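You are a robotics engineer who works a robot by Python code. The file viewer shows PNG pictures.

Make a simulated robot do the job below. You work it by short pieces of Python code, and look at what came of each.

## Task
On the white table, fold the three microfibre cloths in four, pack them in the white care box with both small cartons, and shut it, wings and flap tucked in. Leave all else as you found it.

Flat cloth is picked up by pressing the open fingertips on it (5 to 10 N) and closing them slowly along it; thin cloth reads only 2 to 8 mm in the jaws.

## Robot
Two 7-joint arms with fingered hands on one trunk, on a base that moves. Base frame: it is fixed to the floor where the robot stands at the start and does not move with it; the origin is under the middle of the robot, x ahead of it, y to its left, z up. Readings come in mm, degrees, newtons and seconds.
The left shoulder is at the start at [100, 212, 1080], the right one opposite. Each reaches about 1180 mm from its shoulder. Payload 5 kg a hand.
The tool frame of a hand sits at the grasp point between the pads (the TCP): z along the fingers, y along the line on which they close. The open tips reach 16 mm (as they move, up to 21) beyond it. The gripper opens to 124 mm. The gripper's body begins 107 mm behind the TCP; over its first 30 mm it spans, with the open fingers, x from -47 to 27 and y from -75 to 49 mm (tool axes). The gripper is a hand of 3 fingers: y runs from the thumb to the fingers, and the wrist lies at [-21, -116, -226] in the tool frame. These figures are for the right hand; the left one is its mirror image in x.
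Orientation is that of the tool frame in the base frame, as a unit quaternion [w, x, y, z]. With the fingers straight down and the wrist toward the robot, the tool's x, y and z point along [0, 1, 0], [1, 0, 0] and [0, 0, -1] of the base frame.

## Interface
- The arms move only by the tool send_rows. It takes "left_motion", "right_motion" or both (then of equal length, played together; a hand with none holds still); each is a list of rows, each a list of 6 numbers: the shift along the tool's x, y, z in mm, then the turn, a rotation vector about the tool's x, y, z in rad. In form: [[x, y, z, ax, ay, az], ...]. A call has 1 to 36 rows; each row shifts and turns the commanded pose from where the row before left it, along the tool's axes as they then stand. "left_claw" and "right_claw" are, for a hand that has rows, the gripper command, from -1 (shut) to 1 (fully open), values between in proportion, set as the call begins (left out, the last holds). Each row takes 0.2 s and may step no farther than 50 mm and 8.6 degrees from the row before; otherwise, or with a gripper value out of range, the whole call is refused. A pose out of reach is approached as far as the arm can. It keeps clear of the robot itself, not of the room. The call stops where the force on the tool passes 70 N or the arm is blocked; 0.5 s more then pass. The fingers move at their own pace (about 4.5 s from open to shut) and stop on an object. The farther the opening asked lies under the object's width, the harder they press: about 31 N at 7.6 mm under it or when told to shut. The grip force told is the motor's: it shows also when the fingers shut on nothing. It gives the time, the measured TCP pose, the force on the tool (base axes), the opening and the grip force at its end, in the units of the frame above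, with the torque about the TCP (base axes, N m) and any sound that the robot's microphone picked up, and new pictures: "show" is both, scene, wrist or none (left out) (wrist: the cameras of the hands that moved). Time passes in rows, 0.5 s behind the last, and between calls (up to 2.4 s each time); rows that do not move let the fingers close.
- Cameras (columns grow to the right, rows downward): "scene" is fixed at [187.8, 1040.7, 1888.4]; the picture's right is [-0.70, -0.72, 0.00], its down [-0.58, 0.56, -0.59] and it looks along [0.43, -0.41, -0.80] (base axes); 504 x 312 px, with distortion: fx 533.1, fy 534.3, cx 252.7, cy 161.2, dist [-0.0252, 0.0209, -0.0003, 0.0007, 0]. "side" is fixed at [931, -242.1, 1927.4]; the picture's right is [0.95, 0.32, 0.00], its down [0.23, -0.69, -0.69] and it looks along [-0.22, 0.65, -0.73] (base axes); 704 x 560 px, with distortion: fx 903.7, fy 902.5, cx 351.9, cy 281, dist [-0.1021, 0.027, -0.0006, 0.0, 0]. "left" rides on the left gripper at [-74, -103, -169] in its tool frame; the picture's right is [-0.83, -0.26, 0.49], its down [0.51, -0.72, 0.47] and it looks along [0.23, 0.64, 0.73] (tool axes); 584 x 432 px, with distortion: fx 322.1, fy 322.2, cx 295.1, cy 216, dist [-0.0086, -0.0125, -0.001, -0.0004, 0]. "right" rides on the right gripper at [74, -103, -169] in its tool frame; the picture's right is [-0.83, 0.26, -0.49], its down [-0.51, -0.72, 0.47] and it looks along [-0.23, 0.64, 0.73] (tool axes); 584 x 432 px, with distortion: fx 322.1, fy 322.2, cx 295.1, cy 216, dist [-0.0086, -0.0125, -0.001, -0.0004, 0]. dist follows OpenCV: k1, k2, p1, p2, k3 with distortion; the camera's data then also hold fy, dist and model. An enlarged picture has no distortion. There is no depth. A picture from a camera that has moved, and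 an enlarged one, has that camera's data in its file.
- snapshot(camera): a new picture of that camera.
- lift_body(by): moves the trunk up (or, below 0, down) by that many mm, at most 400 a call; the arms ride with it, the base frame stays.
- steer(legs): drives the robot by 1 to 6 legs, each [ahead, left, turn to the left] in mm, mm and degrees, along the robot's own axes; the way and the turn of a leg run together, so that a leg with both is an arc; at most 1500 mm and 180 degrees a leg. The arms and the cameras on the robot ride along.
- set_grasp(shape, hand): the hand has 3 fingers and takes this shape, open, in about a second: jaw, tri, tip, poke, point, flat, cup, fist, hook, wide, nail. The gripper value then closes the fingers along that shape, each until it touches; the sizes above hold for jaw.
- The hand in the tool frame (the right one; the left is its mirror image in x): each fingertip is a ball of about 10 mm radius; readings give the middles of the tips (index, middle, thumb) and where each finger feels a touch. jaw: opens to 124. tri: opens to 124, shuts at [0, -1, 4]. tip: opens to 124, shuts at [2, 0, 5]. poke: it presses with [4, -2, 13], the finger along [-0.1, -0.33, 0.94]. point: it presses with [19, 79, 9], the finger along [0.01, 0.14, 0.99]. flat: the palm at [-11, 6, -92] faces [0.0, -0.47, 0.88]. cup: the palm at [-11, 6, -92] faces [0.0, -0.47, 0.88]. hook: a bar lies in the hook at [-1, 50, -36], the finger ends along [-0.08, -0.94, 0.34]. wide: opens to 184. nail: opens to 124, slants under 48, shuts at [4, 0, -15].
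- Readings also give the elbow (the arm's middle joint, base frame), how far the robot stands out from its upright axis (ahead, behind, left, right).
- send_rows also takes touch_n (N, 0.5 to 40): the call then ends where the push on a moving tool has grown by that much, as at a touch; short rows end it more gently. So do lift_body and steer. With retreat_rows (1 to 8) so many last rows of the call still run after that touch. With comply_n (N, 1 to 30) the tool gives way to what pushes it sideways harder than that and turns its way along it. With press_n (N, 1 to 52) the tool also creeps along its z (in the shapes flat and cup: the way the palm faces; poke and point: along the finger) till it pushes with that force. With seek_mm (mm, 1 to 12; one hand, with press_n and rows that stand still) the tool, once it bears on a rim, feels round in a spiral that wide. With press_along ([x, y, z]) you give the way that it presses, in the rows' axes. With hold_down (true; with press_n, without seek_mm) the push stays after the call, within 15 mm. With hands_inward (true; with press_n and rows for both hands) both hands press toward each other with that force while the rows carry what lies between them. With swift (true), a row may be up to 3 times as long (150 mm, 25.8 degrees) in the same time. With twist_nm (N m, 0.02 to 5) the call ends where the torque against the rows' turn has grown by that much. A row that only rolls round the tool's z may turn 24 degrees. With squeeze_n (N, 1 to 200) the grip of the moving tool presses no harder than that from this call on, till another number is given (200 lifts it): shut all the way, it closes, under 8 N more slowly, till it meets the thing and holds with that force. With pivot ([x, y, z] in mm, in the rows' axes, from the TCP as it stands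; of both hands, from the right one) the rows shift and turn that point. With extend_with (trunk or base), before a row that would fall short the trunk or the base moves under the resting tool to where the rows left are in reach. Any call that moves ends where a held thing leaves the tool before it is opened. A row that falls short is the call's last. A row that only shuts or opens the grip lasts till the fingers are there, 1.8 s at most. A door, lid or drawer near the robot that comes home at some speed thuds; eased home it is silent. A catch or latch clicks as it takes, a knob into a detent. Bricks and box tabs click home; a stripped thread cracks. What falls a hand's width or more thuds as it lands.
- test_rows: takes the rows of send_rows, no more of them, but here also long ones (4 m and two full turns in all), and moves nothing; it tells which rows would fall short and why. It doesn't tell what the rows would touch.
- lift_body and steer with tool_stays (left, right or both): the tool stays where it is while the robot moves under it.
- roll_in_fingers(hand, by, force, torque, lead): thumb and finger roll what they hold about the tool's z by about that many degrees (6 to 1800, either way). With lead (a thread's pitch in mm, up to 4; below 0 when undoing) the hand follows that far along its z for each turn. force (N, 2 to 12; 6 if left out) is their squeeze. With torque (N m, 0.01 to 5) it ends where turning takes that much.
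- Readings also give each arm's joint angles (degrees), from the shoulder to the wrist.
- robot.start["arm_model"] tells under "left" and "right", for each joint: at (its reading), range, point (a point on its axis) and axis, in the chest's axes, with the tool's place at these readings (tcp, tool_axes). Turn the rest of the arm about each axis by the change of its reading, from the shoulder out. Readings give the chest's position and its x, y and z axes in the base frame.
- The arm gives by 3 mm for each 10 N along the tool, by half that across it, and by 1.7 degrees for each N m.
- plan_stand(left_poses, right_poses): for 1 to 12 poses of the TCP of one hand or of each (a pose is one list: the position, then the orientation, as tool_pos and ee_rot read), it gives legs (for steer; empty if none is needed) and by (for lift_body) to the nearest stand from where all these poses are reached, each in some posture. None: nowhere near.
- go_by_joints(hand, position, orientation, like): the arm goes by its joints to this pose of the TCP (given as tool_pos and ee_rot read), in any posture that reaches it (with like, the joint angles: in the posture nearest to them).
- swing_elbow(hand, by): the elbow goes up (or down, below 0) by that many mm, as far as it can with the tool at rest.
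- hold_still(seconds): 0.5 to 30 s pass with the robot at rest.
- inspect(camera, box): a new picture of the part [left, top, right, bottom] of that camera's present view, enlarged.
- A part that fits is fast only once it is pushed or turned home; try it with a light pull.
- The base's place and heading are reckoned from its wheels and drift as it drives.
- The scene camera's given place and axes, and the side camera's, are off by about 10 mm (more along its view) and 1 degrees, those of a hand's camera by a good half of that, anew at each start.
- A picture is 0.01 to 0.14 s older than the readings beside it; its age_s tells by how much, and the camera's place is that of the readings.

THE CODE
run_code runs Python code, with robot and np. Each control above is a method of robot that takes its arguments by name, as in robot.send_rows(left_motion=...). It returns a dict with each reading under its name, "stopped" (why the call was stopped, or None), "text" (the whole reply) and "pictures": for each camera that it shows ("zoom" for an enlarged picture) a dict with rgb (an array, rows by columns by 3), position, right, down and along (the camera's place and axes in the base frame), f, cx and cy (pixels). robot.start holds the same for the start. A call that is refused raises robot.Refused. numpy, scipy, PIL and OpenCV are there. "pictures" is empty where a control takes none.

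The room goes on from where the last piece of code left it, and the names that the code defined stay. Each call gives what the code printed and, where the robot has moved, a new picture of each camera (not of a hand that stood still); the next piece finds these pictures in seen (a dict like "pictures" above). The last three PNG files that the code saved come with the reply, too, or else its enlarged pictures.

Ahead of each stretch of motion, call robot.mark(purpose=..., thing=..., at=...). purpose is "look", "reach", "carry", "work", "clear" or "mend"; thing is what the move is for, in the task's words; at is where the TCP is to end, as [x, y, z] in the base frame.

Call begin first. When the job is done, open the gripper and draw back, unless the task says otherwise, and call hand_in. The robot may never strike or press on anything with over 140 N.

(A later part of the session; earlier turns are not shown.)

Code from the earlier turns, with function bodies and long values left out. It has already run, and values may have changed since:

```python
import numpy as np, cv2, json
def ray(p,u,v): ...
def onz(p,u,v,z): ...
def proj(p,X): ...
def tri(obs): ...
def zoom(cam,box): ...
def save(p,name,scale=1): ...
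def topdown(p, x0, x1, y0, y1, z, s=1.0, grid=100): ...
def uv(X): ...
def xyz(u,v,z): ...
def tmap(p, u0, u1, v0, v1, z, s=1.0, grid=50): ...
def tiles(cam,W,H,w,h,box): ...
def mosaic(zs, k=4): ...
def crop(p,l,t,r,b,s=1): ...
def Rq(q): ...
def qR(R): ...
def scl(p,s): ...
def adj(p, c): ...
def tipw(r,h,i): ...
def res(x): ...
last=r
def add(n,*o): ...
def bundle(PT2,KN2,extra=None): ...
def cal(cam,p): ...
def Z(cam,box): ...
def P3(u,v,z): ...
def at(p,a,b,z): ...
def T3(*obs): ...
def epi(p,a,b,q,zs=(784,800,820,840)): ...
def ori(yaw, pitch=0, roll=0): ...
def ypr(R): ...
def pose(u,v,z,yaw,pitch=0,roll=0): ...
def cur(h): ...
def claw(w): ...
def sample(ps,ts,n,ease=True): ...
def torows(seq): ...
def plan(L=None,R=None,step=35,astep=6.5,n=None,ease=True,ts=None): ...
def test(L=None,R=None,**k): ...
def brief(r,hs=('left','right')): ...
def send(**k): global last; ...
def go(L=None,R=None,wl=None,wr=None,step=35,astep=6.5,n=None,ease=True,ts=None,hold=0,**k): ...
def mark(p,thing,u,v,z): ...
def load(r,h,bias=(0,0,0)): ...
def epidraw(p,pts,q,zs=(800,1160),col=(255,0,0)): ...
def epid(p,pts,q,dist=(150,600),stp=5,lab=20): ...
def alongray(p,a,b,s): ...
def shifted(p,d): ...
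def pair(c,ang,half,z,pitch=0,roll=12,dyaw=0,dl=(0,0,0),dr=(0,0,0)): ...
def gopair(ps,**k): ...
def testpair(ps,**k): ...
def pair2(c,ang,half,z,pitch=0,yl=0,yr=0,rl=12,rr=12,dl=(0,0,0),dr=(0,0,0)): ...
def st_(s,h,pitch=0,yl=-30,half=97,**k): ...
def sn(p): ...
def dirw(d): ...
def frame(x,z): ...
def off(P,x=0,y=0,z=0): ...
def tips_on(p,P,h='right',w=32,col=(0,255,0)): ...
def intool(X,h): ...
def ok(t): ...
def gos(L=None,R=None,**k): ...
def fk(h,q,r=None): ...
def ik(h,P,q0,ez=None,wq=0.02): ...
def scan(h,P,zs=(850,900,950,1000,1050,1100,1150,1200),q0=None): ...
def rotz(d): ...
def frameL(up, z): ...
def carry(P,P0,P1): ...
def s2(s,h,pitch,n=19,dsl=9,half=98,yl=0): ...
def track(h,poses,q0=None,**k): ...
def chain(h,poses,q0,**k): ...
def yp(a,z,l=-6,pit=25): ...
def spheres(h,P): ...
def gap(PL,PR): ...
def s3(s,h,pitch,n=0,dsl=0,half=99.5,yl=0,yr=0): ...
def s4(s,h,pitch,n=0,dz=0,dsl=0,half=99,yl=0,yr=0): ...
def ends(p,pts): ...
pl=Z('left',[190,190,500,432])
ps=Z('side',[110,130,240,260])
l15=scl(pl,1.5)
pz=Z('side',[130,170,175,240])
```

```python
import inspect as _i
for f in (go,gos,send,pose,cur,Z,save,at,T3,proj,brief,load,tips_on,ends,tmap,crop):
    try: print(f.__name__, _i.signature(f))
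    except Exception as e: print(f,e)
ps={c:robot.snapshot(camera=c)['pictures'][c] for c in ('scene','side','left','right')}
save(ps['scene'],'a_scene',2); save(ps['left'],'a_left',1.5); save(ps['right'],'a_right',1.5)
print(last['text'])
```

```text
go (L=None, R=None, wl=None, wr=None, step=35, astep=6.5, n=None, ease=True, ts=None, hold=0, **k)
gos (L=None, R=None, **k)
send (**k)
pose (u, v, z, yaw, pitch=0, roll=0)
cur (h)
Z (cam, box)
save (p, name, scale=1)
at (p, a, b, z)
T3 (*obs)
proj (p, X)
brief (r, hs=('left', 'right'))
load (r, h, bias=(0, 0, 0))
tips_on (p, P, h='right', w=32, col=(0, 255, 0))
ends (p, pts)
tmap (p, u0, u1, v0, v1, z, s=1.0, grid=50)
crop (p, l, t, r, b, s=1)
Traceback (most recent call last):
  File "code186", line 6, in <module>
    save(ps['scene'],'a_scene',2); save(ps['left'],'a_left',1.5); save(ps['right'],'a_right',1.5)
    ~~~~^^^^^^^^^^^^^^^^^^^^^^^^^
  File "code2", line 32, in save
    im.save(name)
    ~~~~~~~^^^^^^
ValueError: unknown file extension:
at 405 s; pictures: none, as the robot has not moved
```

```python
save(ps['scene'],'a_scene.png',2); save(ps['left'],'a_left.png',1.5); save(ps['right'],'a_right.png',1.5)
print(last['text'])
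```

```text
t: 404.8
left_tool_pos: [246.0, 777.8, 866.7]
left_ee_rot: [-0.432, 0.877, 0.188, -0.09]
left_wrist_force: [-1.0, 1.7, 0.5]
left_ft_torque: [-0.34, -0.22, 0.05]
left_gripper_width: 0.0
left_grasp_force: 31.3
left_shape: jaw
left_fingertips: [[-9.9, 2.6, 5.3], [13.0, 0.1, 2.5], [-1.0, -15.2, 4.6]]
left_joint angles: [89.1, 65.4, -70.8, 131.2, 65.0, -103.2, -38.8]
left_elbow: [-96.0, 867.0, 1096.0]
right_tool_pos: [570.4, 597.6, 904.4]
right_ee_rot: [0.036, 0.543, 0.837, 0.058]
right_wrist_force: [0.1, -0.2, 0.2]
right_ft_torque: [0.02, 0.02, 0.03]
right_gripper_width: 50.2
right_grasp_force: 0.1
right_shape: jaw
right_fingertips: [[7.6, 33.9, 5.0], [-15.8, 35.0, 5.2], [0.0, -35.5, 4.0]]
right_joint angles: [106.0, 28.3, -87.5, 120.6, 33.0, -100.7, 97.4]
right_elbow: [683.0, 144.1, 1100.0]
left joints allow a turn about the tool's z of: [110.0, -50.0]
trunk travel left (down, up): [-398.0, 165.0]
robot x, y, heading: [37.4, 188.6, 34.9]
stands out: [750.0, 270.0, 710.0, 480.0]
chest position: [86.0, 222.2, 1212.7]
chest axes: [[0.7102, 0.498, -0.4975], [-0.5742, 0.8187, 0.0], [0.4073, 0.2857, 0.8674]]
at 405 s; pictures: a_scene.png, a_left.png, a_right.png
```

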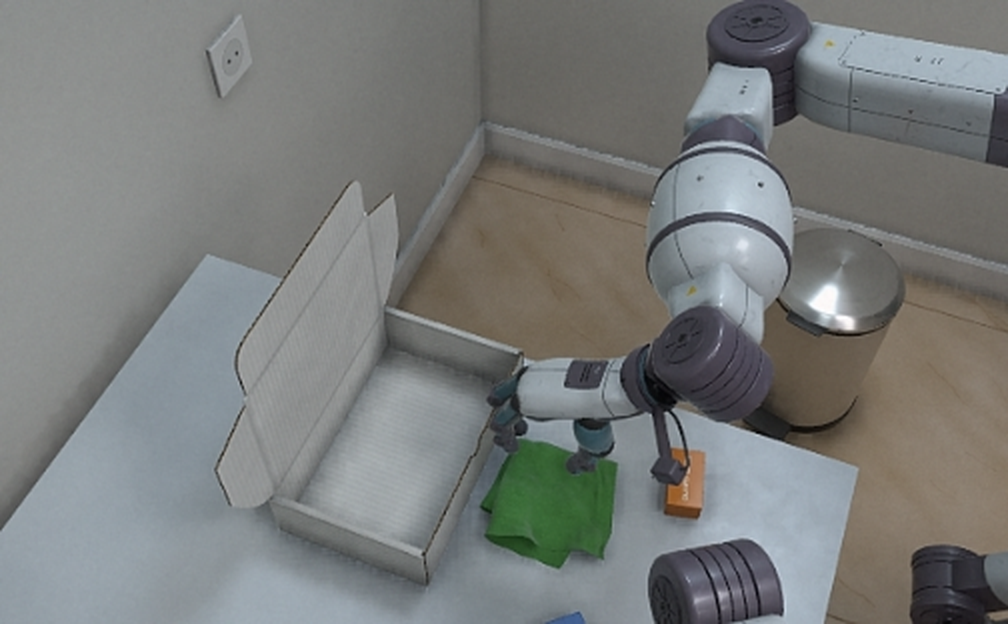

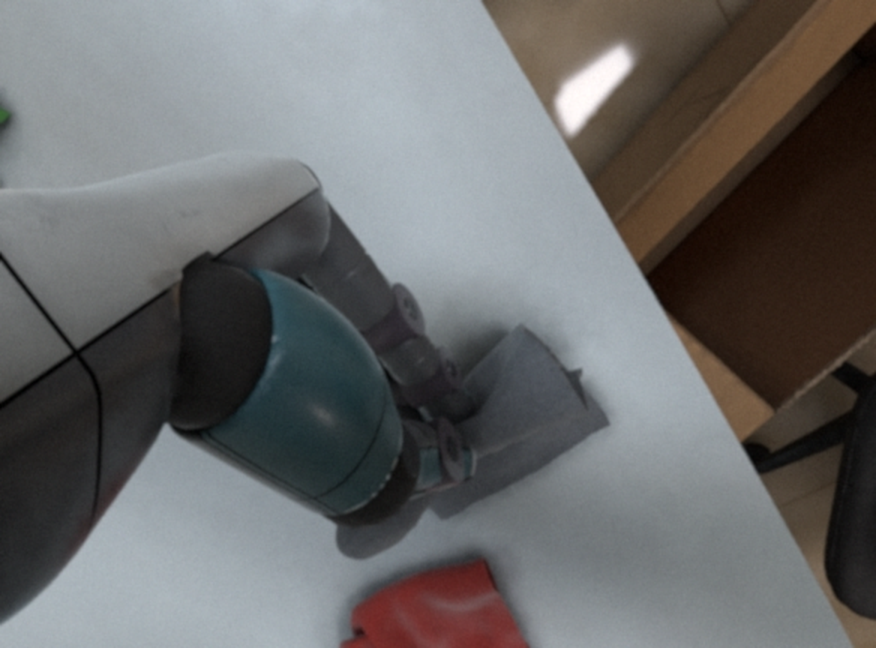

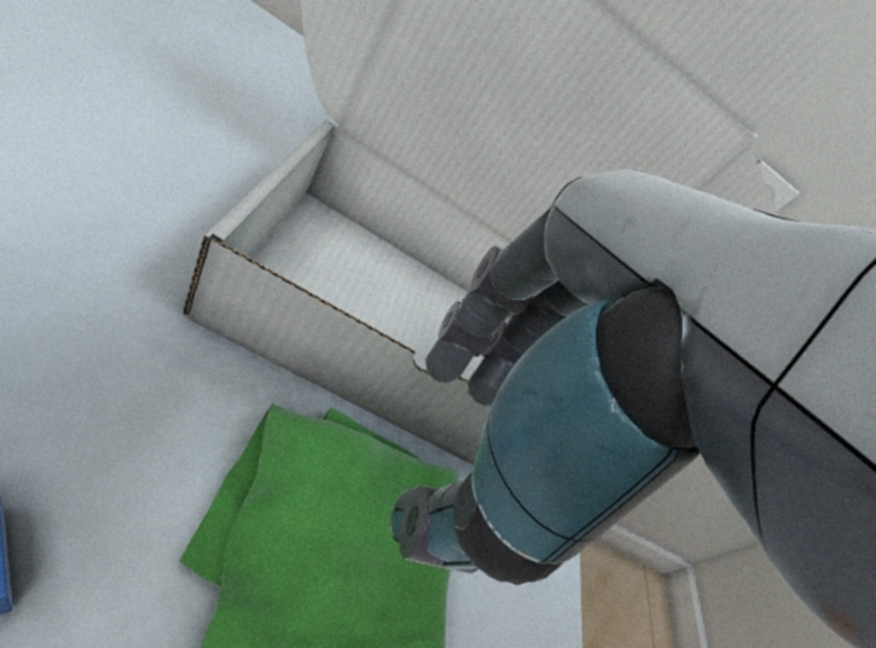

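```python
save(ps['side'],'a_side.png',1.4)
pl=Z('left',[200,180,440,400]); save(pl,'a_lz.png')
print(pl['rgb'].shape)
```

```text
(436, 584, 3)
at 405 s; pictures: a_side.png, a_lz.png
```

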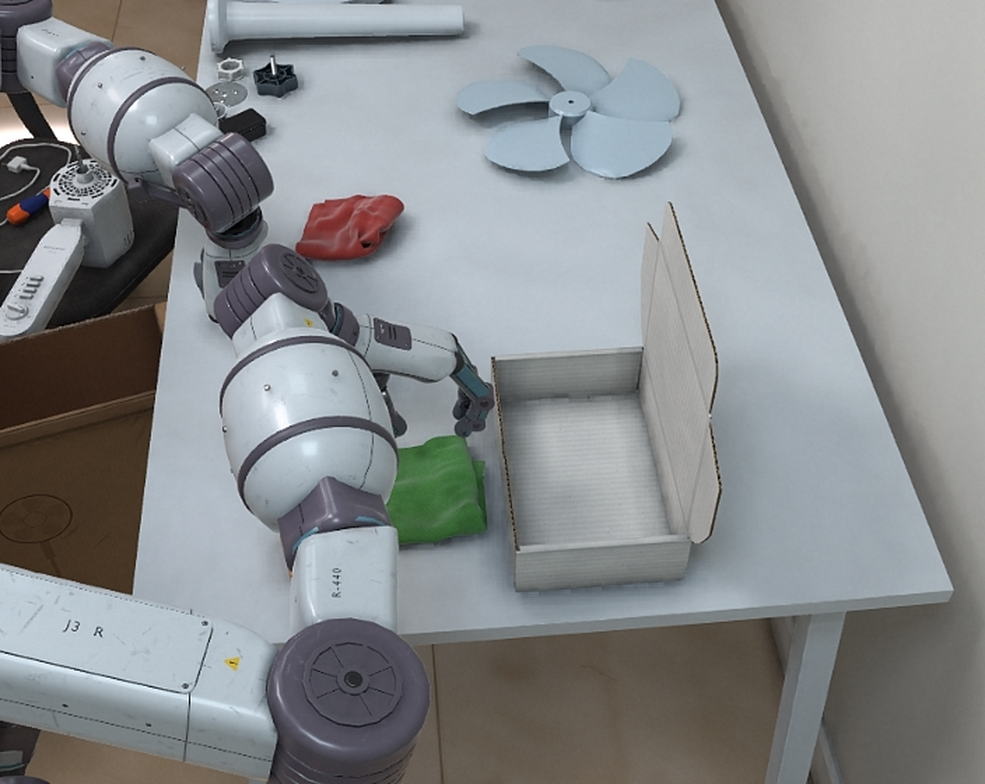

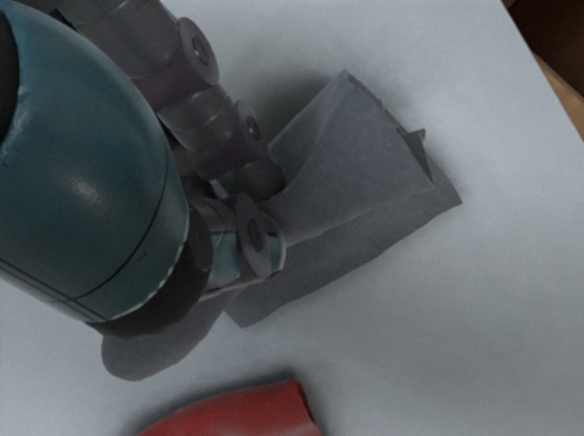

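```python
print(uv(pl['position']))
for nm,(a,b) in dict(top_corner=(435,190),bulge=(345,70),bot_corner=(461,203),bot2=(243,326),tri=(423,131),top_edge=(290,247),loop=(110,365)).items():
    print(nm,[tuple(np.round(at(pl,a,b,z)).astype(int)) for z in (785,795,810,830,850,870)])
im=np.asarray(pl['rgb']).astype(float); im=np.clip((im-30)*2.2,0,255)
save(im,'a_lz.png',1.7)
```

```text
[  35.7  412.9 1047.1]
top_corner [(np.int64(56), np.int64(556), np.int64(785)), (np.int64(56), np.int64(551), np.int64(795)), (np.int64(54), np.int64(543), np.int64(810)), (np.int64(53), np.int64(532), np.int64(830)), (np.int64(51), np.int64(521), np.int64(850)), (np.int64(50), np.int64(510), np.int64(870))]
bulge [(np.int64(62), np.int64(488), np.int64(785)), (np.int64(61), np.int64(485), np.int64(795)), (np.int64(59), np.int64(480), np.int64(810)), (np.int64(57), np.int64(475), np.int64(830)), (np.int64(55), np.int64(469), np.int64(850)), (np.int64(53), np.int64(463), np.int64(870))]
bot_corner [(np.int64(50), np.int64(568), np.int64(785)), (np.int64(49), np.int64(562), np.int64(795)), (np.int64(48), np.int64(553), np.int64(810)), (np.int64(47), np.int64(541), np.int64(830)), (np.int64(46), np.int64(529), np.int64(850)), (np.int64(45), np.int64(518), np.int64(870))]
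bot2 [(np.int64(171), np.int64(574), np.int64(785)), (np.int64(166), np.int64(568), np.int64(795)), (np.int64(158), np.int64(559), np.int64(810)), (np.int64(148), np.int64(547), np.int64(830)), (np.int64(137), np.int64(534), np.int64(850)), (np.int64(127), np.int64(522), np.int64(870))]
tri [(np.int64(47), np.int64(529), np.int64(785)), (np.int64(47), np.int64(524), np.int64(795)), (np.int64(46), np.int64(518), np.int64(810)), (np.int64(45), np.int64(509), np.int64(830)), (np.int64(44), np.int64(500), np.int64(850)), (np.int64(43), np.int64(491), np.int64(870))]
top_edge [(np.int64(127), np.int64(549), np.int64(785)), (np.int64(124), np.int64(543), np.int64(795)), (np.int64(119), np.int64(536), np.int64(810)), (np.int64(112), np.int64(525), np.int64(830)), (np.int64(105), np.int64(515), np.int64(850)), (np.int64(98), np.int64(505), np.int64(870))]
loop [(np.int64(244), np.int64(561), np.int64(785)), (np.int64(236), np.int64(555), np.int64(795)), (np.int64(224), np.int64(547), np.int64(810)), (np.int64(209), np.int64(535), np.int64(830)), (np.int64(193), np.int64(524), np.int64(850)), (np.int64(177), np.int64(513), np.int64(870))]
at 405 s; pictures: a_lz.png
```

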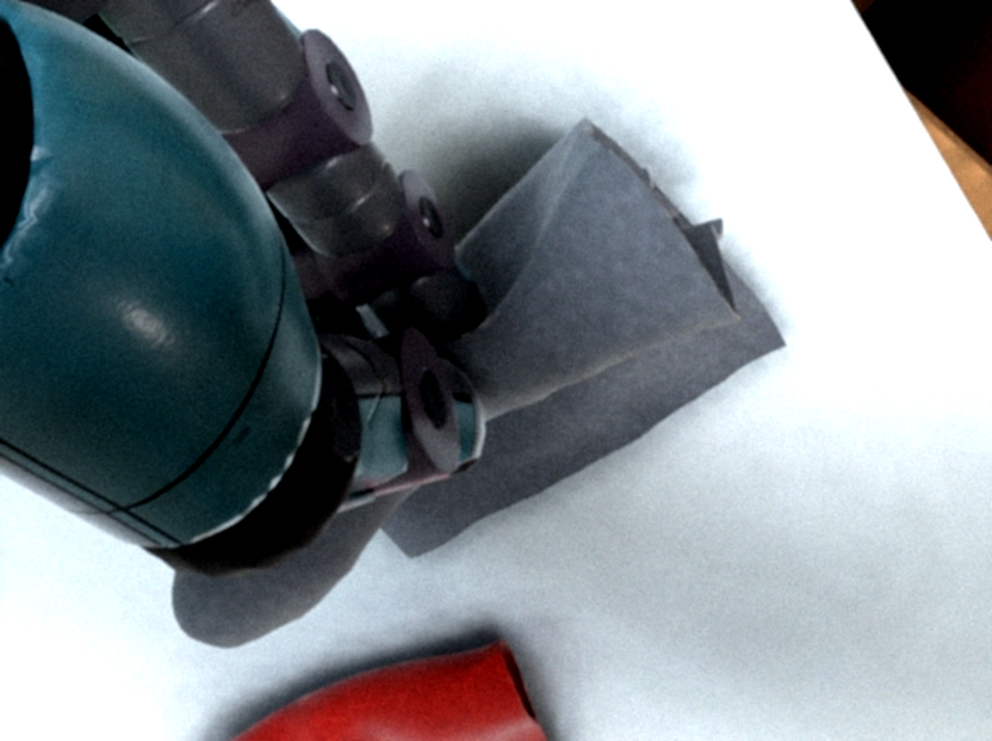

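```python
mark('mend','grey cloth',106,545,890)
r=gos(L=[pose(106,500,886,-89.5,-52,0),pose(106,545,890,-89.5,-52,0)],step=12,hold=2)
pl=Z('left',[200,180,440,400]); 
im=np.asarray(pl['rgb']).astype(float); im=np.clip((im-30)*2.2,0,255)
save(im,'a_lz.png',1.7)
psd=Z('side',[100,100,320,290]); save(psd,'a_sz.png',1.4)
```

```text
8 rows: every row is in reach
left fingertips at the last pose, as now bent (base frame): [[211.0, 834.0, 884.0], [231.0, 843.0, 888.0], [214.0, 847.0, 899.0]]
t 407.1 stopped None
left uvz [106.4 545.1 889.3] ypr [-90.3 -52.1  -0.5] F [-1.1, 1.5, 0.9] w 0.0 g 30.5 elb [-215.  717. 1127.] q [91, 72, -69, 128, 68, -100, -47]
  > left_mean force: [-0.98, 1.91, 0.67]
  > right_mean force: [0.1, -0.33, 0.08]
  > left joints allow a turn about the tool's z of: [110.0, -70.0]
at 407 s; pictures: scene, left, side, a_lz.png, a_sz.png
```

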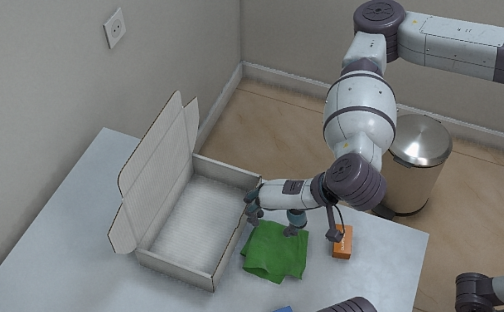

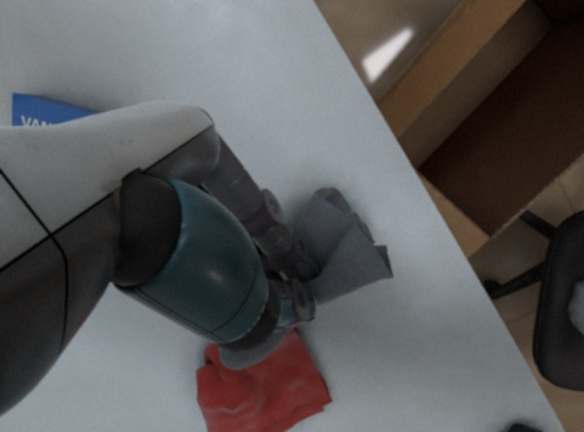

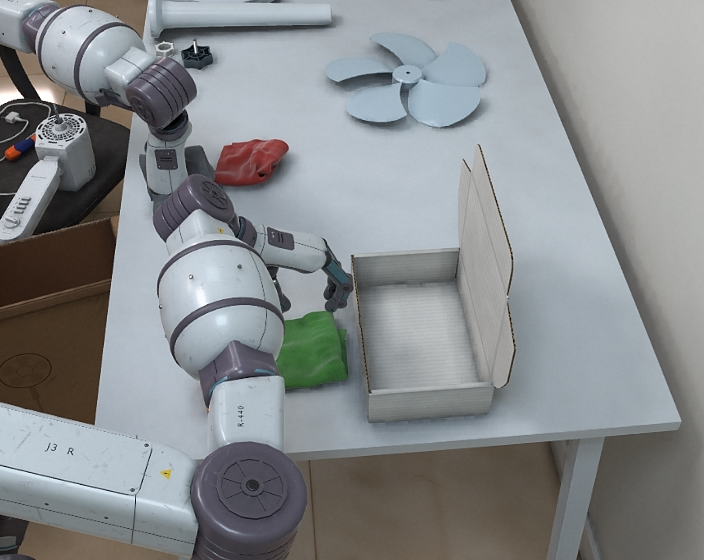

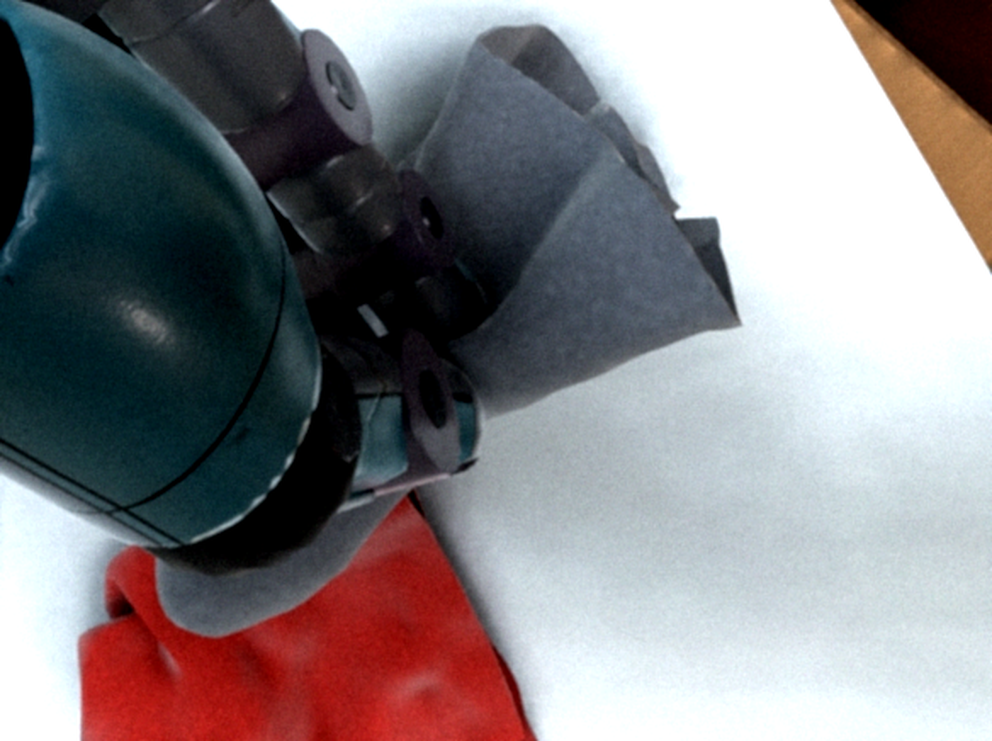

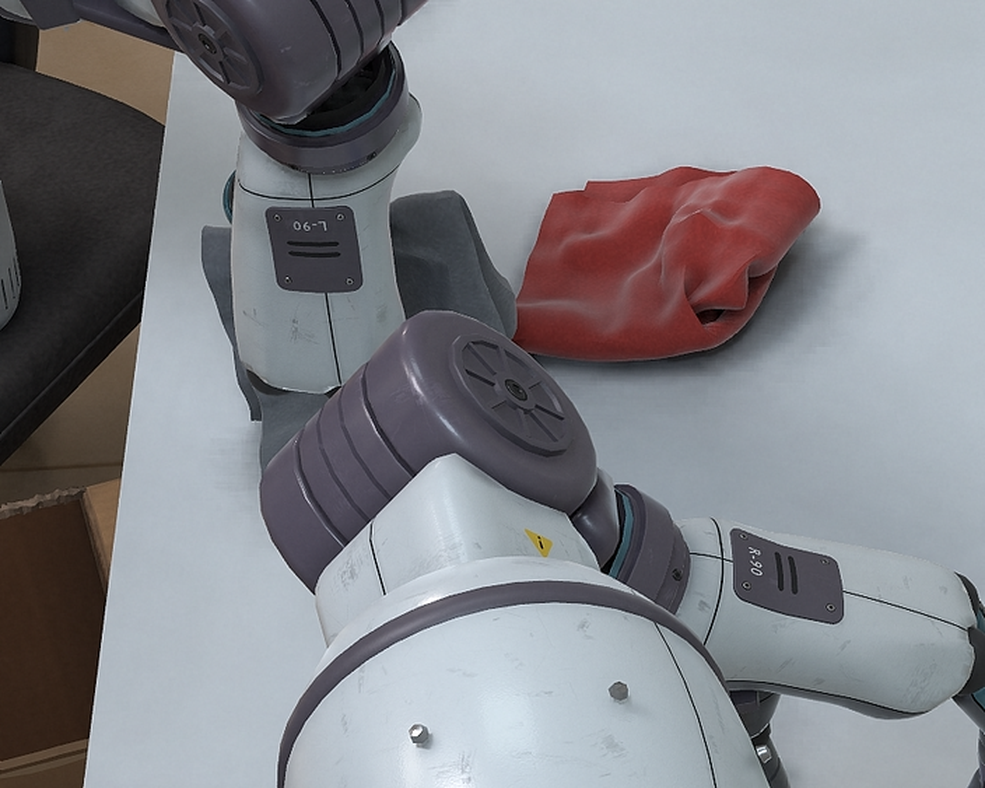

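```python
k=1.7
print('cornerA',T3((pl,740/k,322/k),(psd,203/1.4,228/1.4)))
print('cornerB',T3((pl,718/k,218/k),(psd,250/1.4,418/1.4)))
print('cornerB2',T3((pl,480/k,45/k),(psd,250/1.4,418/1.4)))
print('loop',T3((pl,215/k,636/k),(psd,455/1.4,192/1.4)))
print('loop2',T3((pl,160/k,590/k),(psd,512/1.4,335/1.4)))
for nm,(a,b) in dict(A=(740,322),B=(718,218),C=(480,45),D=(540,27),E=(678,208),F=(600,103)).items():
    print(nm,[tuple(int(x) for x in np.round(at(pl,a/k,b/k,z))) for z in (785,810,830,850,870,890)])
psd2=Z('side',[130,130,240,220]); 
im=np.asarray(psd2['rgb']).astype(float); im=np.clip((im-30)*1.8,0,255)
save(im,'a_sz2.png',1.4)
```

```text
cornerA (array([ 49.8, 571.6, 896.6]), [1.1, 1.1])
cornerB (array([ 46.2, 615.1, 749.3]), [1.5, 1.5])
cornerB2 (array([ 66.9, 514.5, 837.6]), [1.9, 1.9])
loop (array([160.9, 572.3, 908.8]), [0.3, 0.3])
loop2 (array([187.5, 567.9, 853.6]), [19.9, 19.9])
A [(56, 631, 785), (55, 618, 810), (53, 607, 830), (52, 596, 850), (51, 585, 870), (49, 575, 890)]
B [(46, 600, 785), (46, 590, 810), (45, 581, 830), (44, 572, 850), (44, 564, 870), (43, 555, 890)]
C [(76, 524, 785), (73, 520, 810), (70, 516, 830), (67, 513, 850), (64, 510, 870), (62, 507, 890)]
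D [(60, 528, 785), (58, 524, 810), (56, 520, 830), (55, 517, 850), (53, 513, 870), (51, 509, 890)]
E [(54, 592, 785), (53, 582, 810), (51, 574, 830), (50, 566, 850), (49, 558, 870), (48, 550, 890)]
F [(57, 555, 785), (55, 548, 810), (54, 543, 830), (52, 537, 850), (51, 532, 870), (50, 526, 890)]
at 407 s; pictures: a_sz2.png
```

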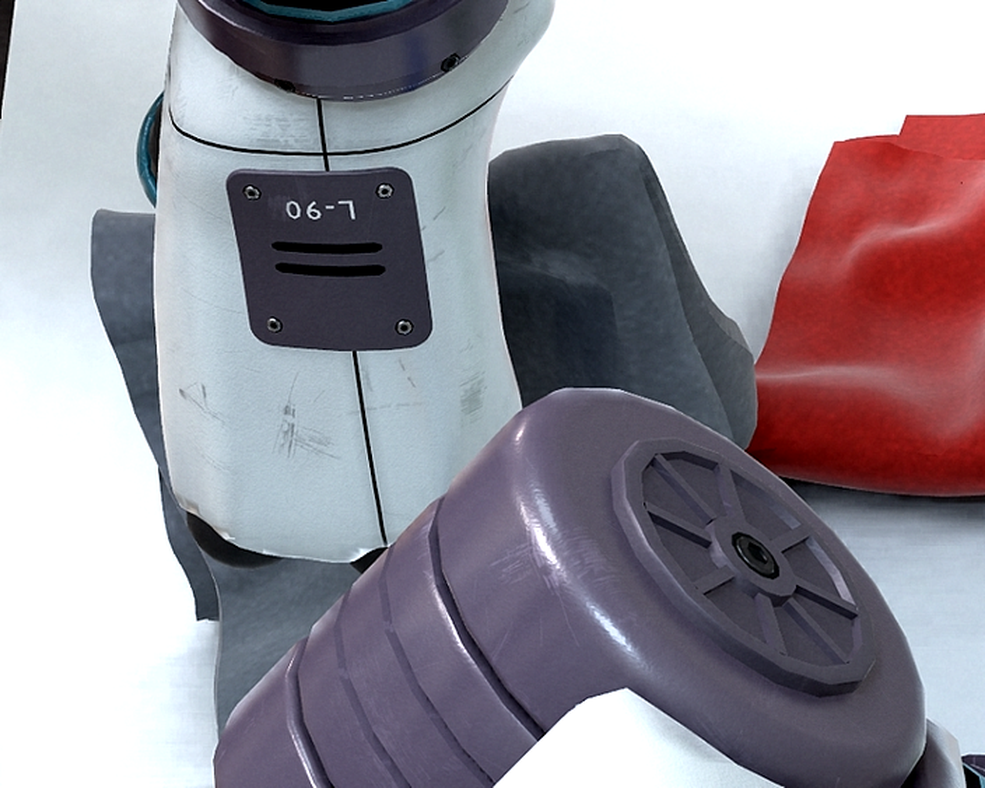

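```python
mark('mend','grey cloth',106,556,850)
r=gos(L=[pose(106,556,850,-89.5,-47,0)],step=8,hold=2)
pl=Z('left',[200,180,440,400]); 
im=np.asarray(pl['rgb']).astype(float); im=np.clip((im-30)*2.2,0,255)
save(im,'a_lz.png',1.7)
psd2=Z('side',[130,130,240,220]); 
im=np.asarray(psd2['rgb']).astype(float); im=np.clip((im-30)*1.8,0,255)
save(im,'a_sz2.png',1.4)
```

```text
7 rows: every row is in reach
left fingertips at the last pose, as now bent (base frame): [[207.0, 844.0, 845.0], [227.0, 853.0, 848.0], [209.0, 857.0, 859.0]]
t 409.2 stopped None
left uvz [106.4 555.8 850.3] ypr [-89.2 -47.1   0.3] F [-0.6, 1.8, 0.7] w 0.0 g 31.2 elb [-236.  720. 1126.] q [87, 74, -69, 126, 69, -92, -50]
  > left_mean force: [-0.85, 1.72, 0.6]
  > right_mean force: [0.1, -0.28, 0.13]
  > left joints allow a turn about the tool's z of: [120.0, -130.0]
at 409 s; pictures: scene, left, side, a_lz.png, a_sz2.png
```

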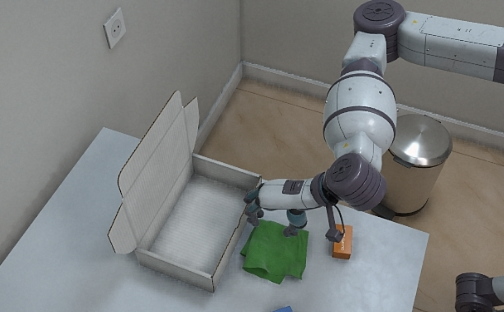

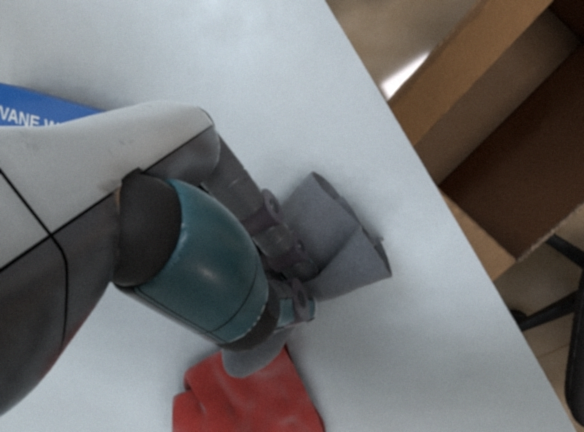

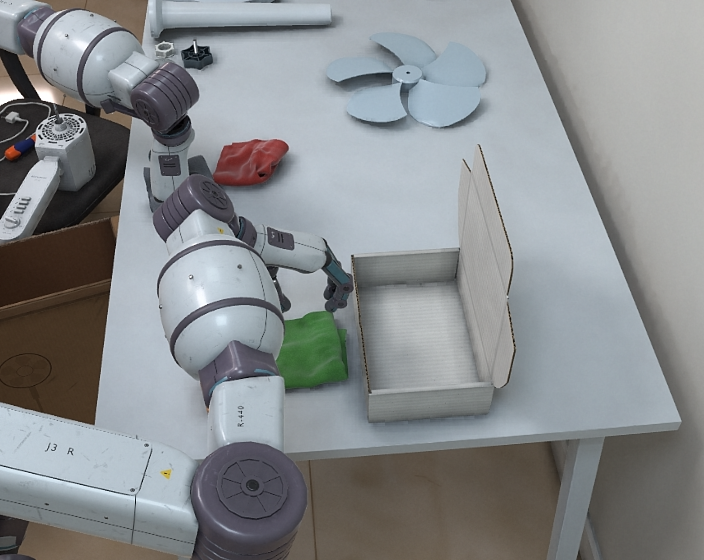

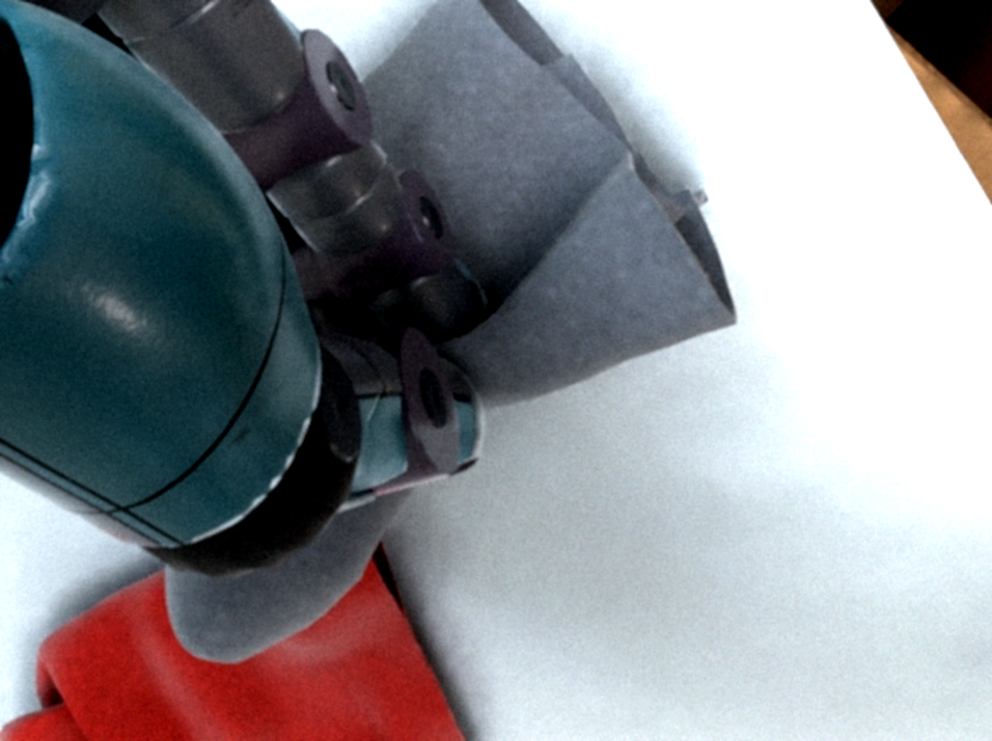

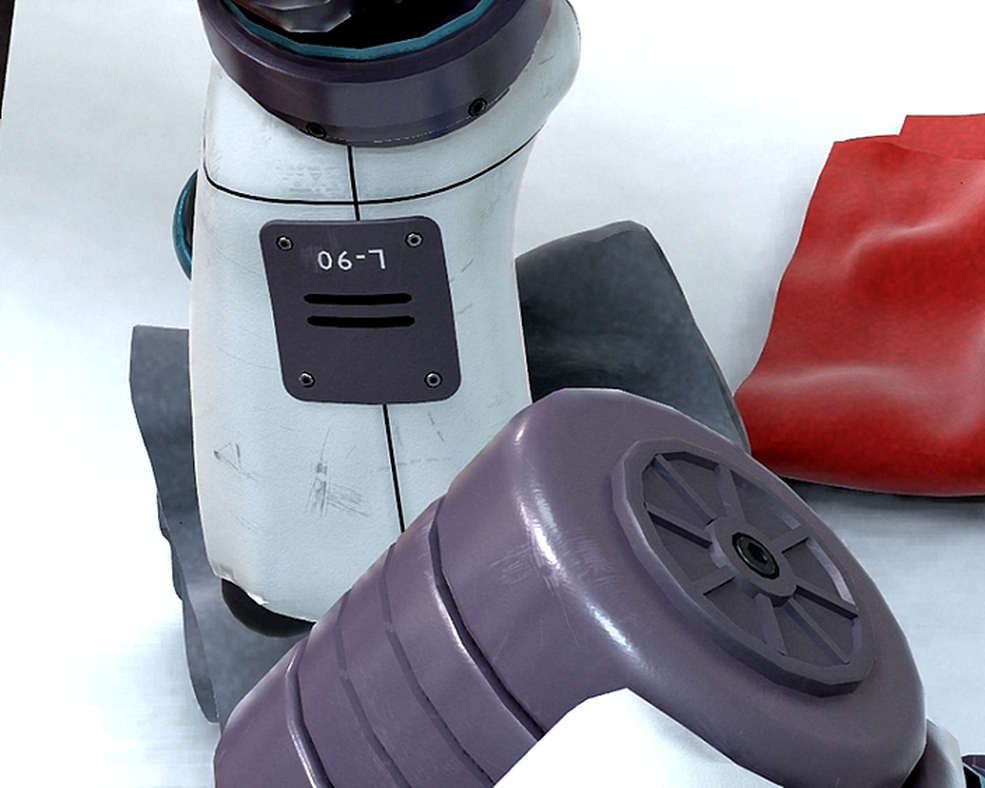

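```python
for nm,(a,b) in dict(A=(735,320),B=(705,197),E=(675,218),F=(568,55),G=(630,160)).items():
    print(nm,[tuple(int(x) for x in np.round(at(pl,a/k,b/k,z))) for z in (785,795,810,830,850,870)])
p2=Z('left',[290,160,410,290]); im=np.asarray(p2['rgb']).astype(float); im=np.clip((im-30)*2.2,0,255)
save(im,'a_lz.png',1.7); print(p2['rgb'].shape)
```

```text
A [(55, 611, 785), (54, 607, 795), (53, 600, 810), (51, 592, 830), (50, 583, 850), (48, 575, 870)]
B [(46, 581, 785), (45, 578, 795), (45, 573, 810), (44, 567, 830), (43, 561, 850), (43, 555, 870)]
E [(54, 582, 785), (54, 579, 795), (53, 574, 810), (51, 568, 830), (50, 562, 850), (48, 555, 870)]
F [(56, 535, 785), (55, 534, 795), (54, 532, 810), (52, 529, 830), (51, 527, 850), (49, 524, 870)]
G [(56, 564, 785), (56, 562, 795), (54, 558, 810), (53, 553, 830), (51, 549, 850), (49, 544, 870)]
(436, 584, 3)
at 409 s; pictures: a_lz.png
```

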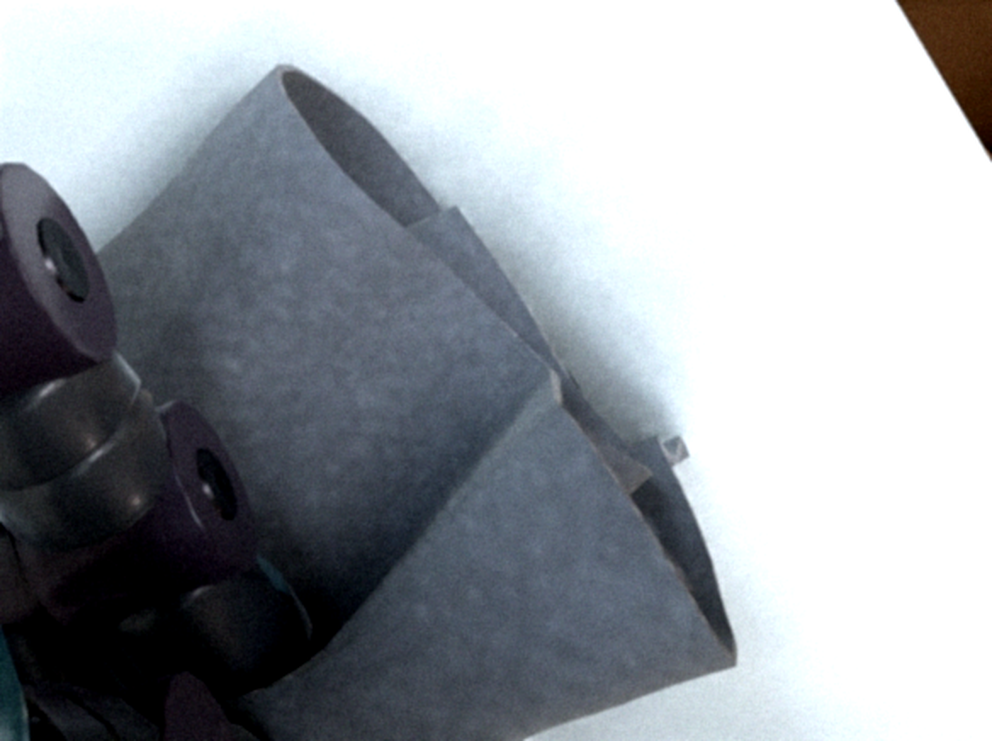

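```python
mark('mend','grey cloth',106,500,824)
r=gos(L=[pose(106,530,847,-89.5,-45,0),pose(106,511,837,-89.5,-42,0),pose(106,500,824,-89.5,-39,0)],step=10,hold=2)
def lz(box,name='a_lz.png',cam='left',g=2.2,sc=1.7):
    p=Z(cam,box); im=np.asarray(p['rgb']).astype(float); im=np.clip((im-30)*g,0,255); save(im,name,sc); return p
pl=lz([210,150,450,390])
```

```text
9 rows: every row is in reach
left fingertips at the last pose, as now bent (base frame): [[230.0, 792.0, 819.0], [249.0, 802.0, 822.0], [231.0, 807.0, 831.0]]
t 411.5 stopped None
left uvz [106.6 499.9 824.6] ypr [-89.2 -38.8   0.3] F [-0.8, 1.4, 0.6] w 0.0 g 31.6 elb [-223.  717. 1114.] q [86, 72, -70, 126, 73, -87, -47]
  > left_mean force: [-0.63, 1.45, 0.45]
  > right_mean force: [0.18, -0.26, 0.06]
  > left joints allow a turn about the tool's z of: [150.0, -120.0]
at 412 s; pictures: scene, left, side, a_lz.png
```

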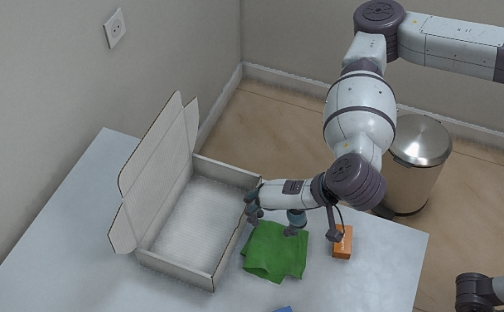

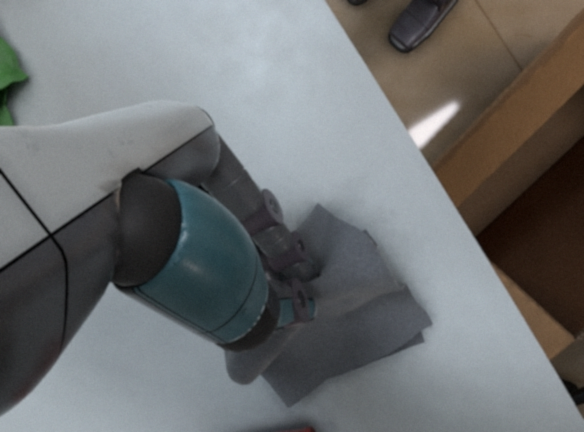

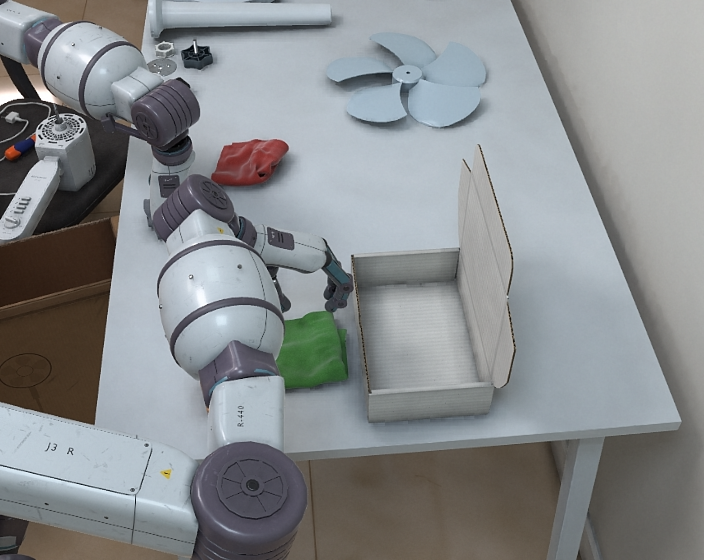

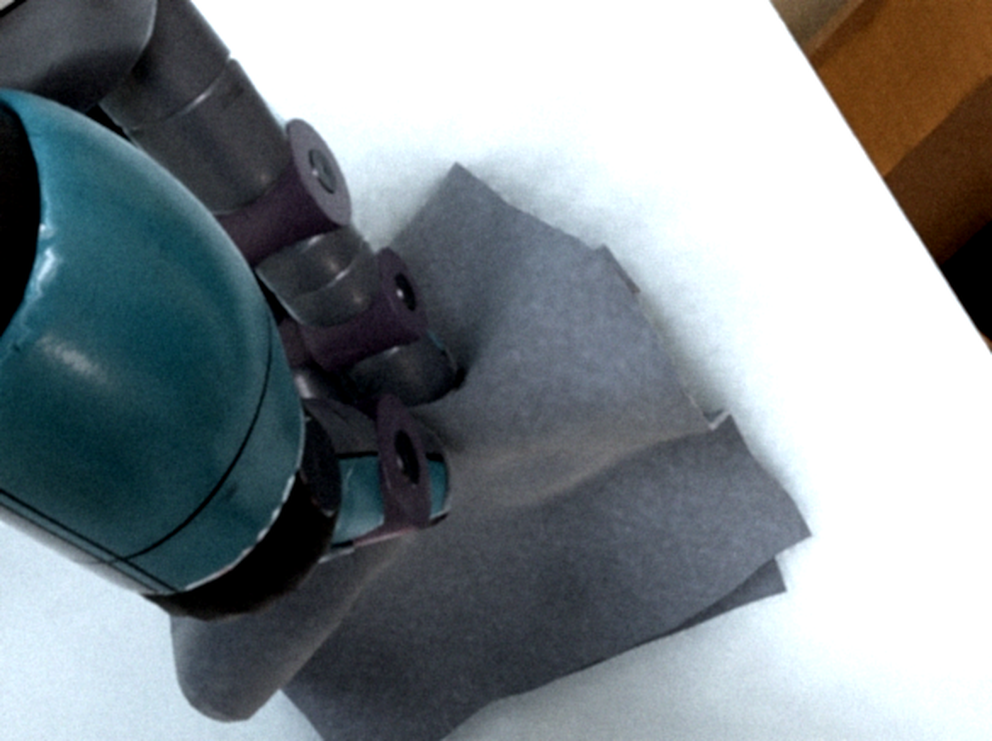

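```python
for nm,(a,b) in dict(top=(810,535),c2=(785,590),crease=(457,163),inner=(605,246),arch=(710,428),arch2=(730,412)).items():
    print(nm,[tuple(int(x) for x in np.round(at(pl,a/k,b/k,z))) for z in (785,795,810,830)])
pf=cal('left',seen['left'])
print(at(pf,290,406,787),at(pf,262,375,787),at(pf,238,383,830))
im=tmap(pf,0,260,400,680,788,s=3); im=np.clip((im.astype(float)-30)*1.8,0,255); save(im,'a_map.png')
```

```text
top [(45, 579, 785), (45, 574, 795), (44, 568, 810), (43, 559, 830)]
c2 [(56, 588, 785), (55, 583, 795), (54, 576, 810), (52, 566, 830)]
crease [(72, 466, 785), (70, 466, 795), (68, 467, 810), (65, 468, 830)]
inner [(52, 500, 785), (51, 499, 795), (50, 497, 810), (49, 495, 830)]
arch [(52, 548, 785), (52, 544, 795), (51, 540, 810), (49, 533, 830)]
arch2 [(47, 546, 785), (46, 543, 795), (45, 539, 810), (45, 532, 830)]
[170.8 591.  787. ] [178.6 560.  787. ] [170.1 542.2 830. ]
at 412 s; pictures: a_map.png
```

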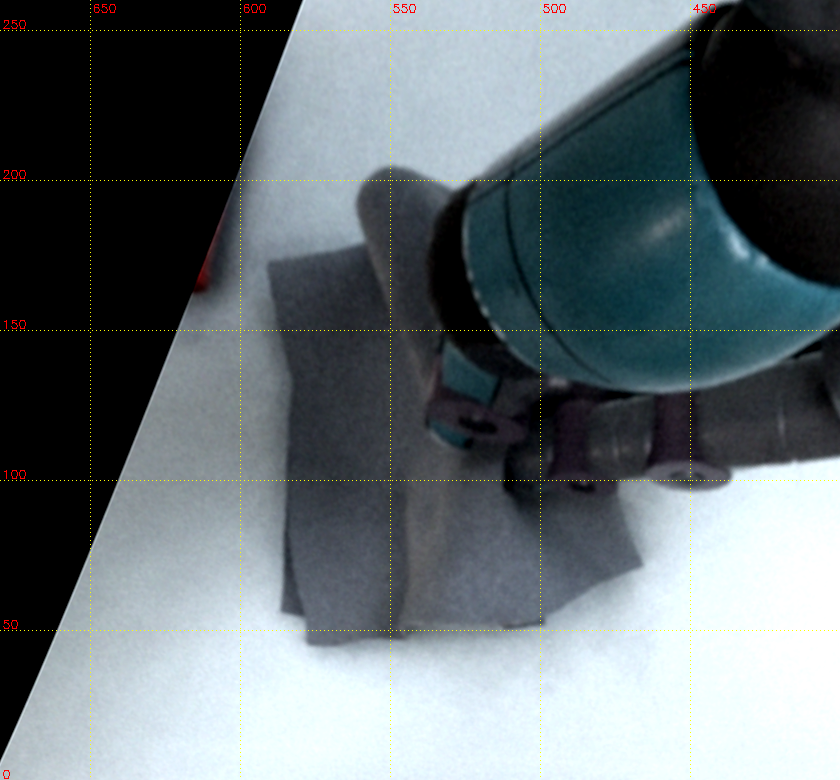

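```python
r=gos(L=[pose(106,486,816,-89.5,-36,0)],step=8)
mark('clear','grey cloth',106,470,900)
r=go(L=[pose(106,485,821,-89.5,-36,0)],wl=26,n=5,hold=2)
r=gos(L=[pose(106,470,845,-89.5,-33,0),pose(104,475,905,-80,-22,0)],step=20,hold=1)
pl=lz([200,130,480,400],g=1.8)
```

```text
3 rows: every row is in reach
left fingertips at the last pose, as now bent (base frame): [[235.0, 778.0, 810.0], [254.0, 789.0, 813.0], [236.0, 794.0, 821.0]]
t 412.4 stopped None
left uvz [105.5 485.7 815.8] ypr [-89.5 -36.2  -0.3] F [-1.0, 1.1, 0.5] w 0.0 g 31.1 elb [-221.  716. 1109.] q [85, 72, -70, 126, 75, -85, -47]
  > left joints allow a turn about the tool's z of: [160.0, -120.0]
t 414.7 stopped None
left uvz [106.  485.4 821.2] ypr [-89.6 -36.   -0.2] F [-0.7, 1.0, 0.5] w 25.8 g 0.0 elb [-222.  716. 1111.] q [85, 72, -69, 126, 75, -86, -48]
  > left_mean force: [-0.89, 1.18, 0.55]
  > right_mean force: [0.12, -0.28, 0.02]
  > left joints allow a turn about the tool's z of: [160.0, -120.0]
6 rows: every row is in reach
left fingertips at the last pose, as now bent (base frame): [[250.0, 750.0, 891.0], [270.0, 763.0, 891.0], [233.0, 791.0, 910.0]]
t 416.3 stopped None
left uvz [103.9 475.7 905.1] ypr [-80.1 -21.9  -0.2] F [-0.5, 0.7, 0.5] w 25.8 g 0.1 elb [-261.  726. 1149.] q [88, 78, -61, 126, 94, -81, -46]
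  > left joints allow a turn about the tool's z of: [130.0, -70.0]
at 416 s; pictures: scene, left, side, a_lz.png
```

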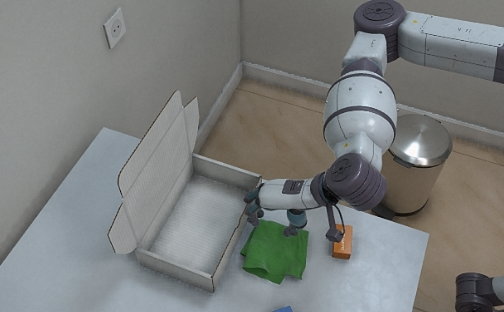

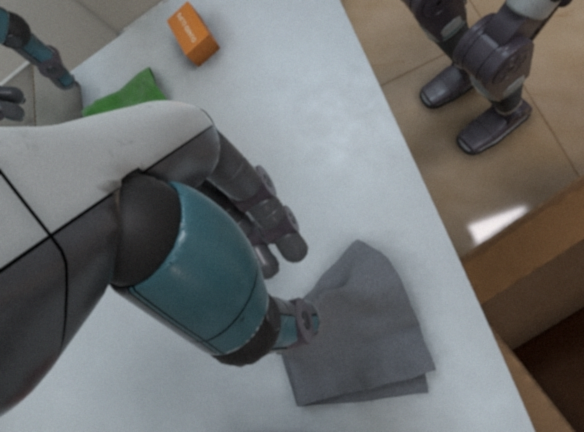

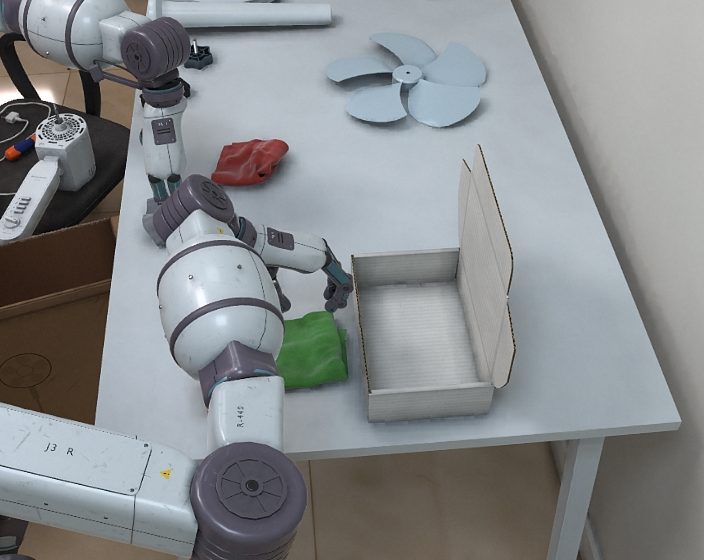

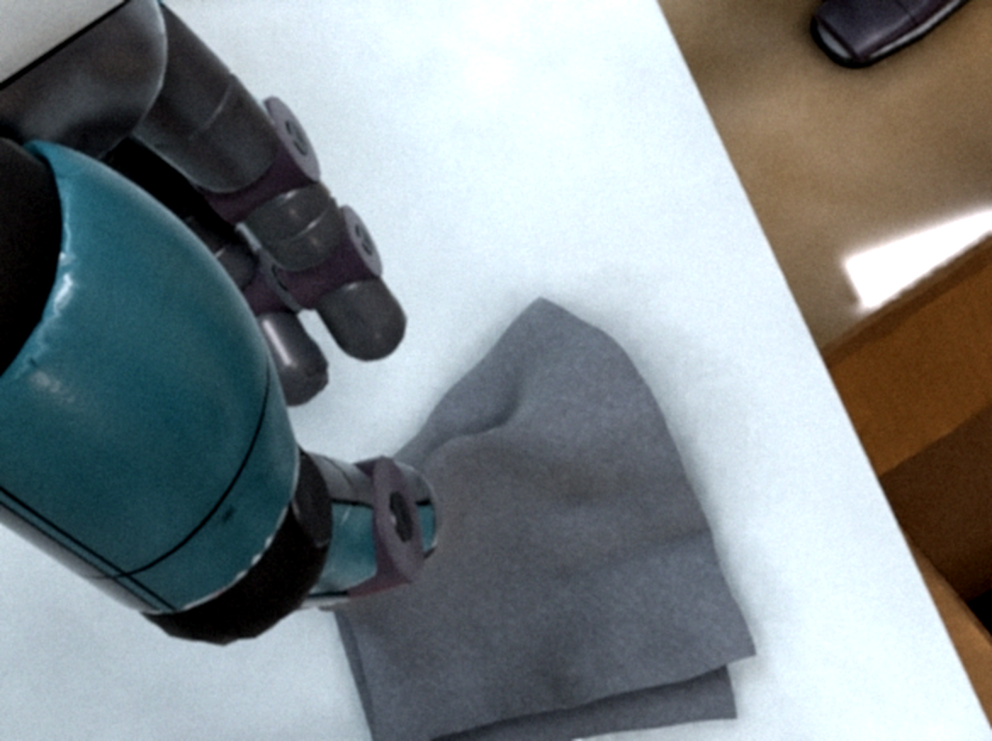

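```python
pf=cal('left',seen['left'])
im=tmap(pf,0,260,400,680,790,s=3); im=np.clip((im.astype(float)-30)*1.8,0,255); save(im,'a_map.png')
ends(pf,dict(top=(436,371,792),bot=(428,393,786),far=(298,406,788),crease=(358,240,795)))
pg=lz([300,280,460,400],'a_g.png','side',g=1.4,sc=1.3)
pg2=lz([220,200,340,300],'a_g2.png','scene',g=1.6,sc=1.8)
```

```text
top [ 44.3 571.4 792. ]
bot [ 57.  587.9 786. ]
far [174.  576.4 788. ]
crease [ 68.6 448.5 795. ]
at 416 s; pictures: a_map.png, a_g.png, a_g2.png
```

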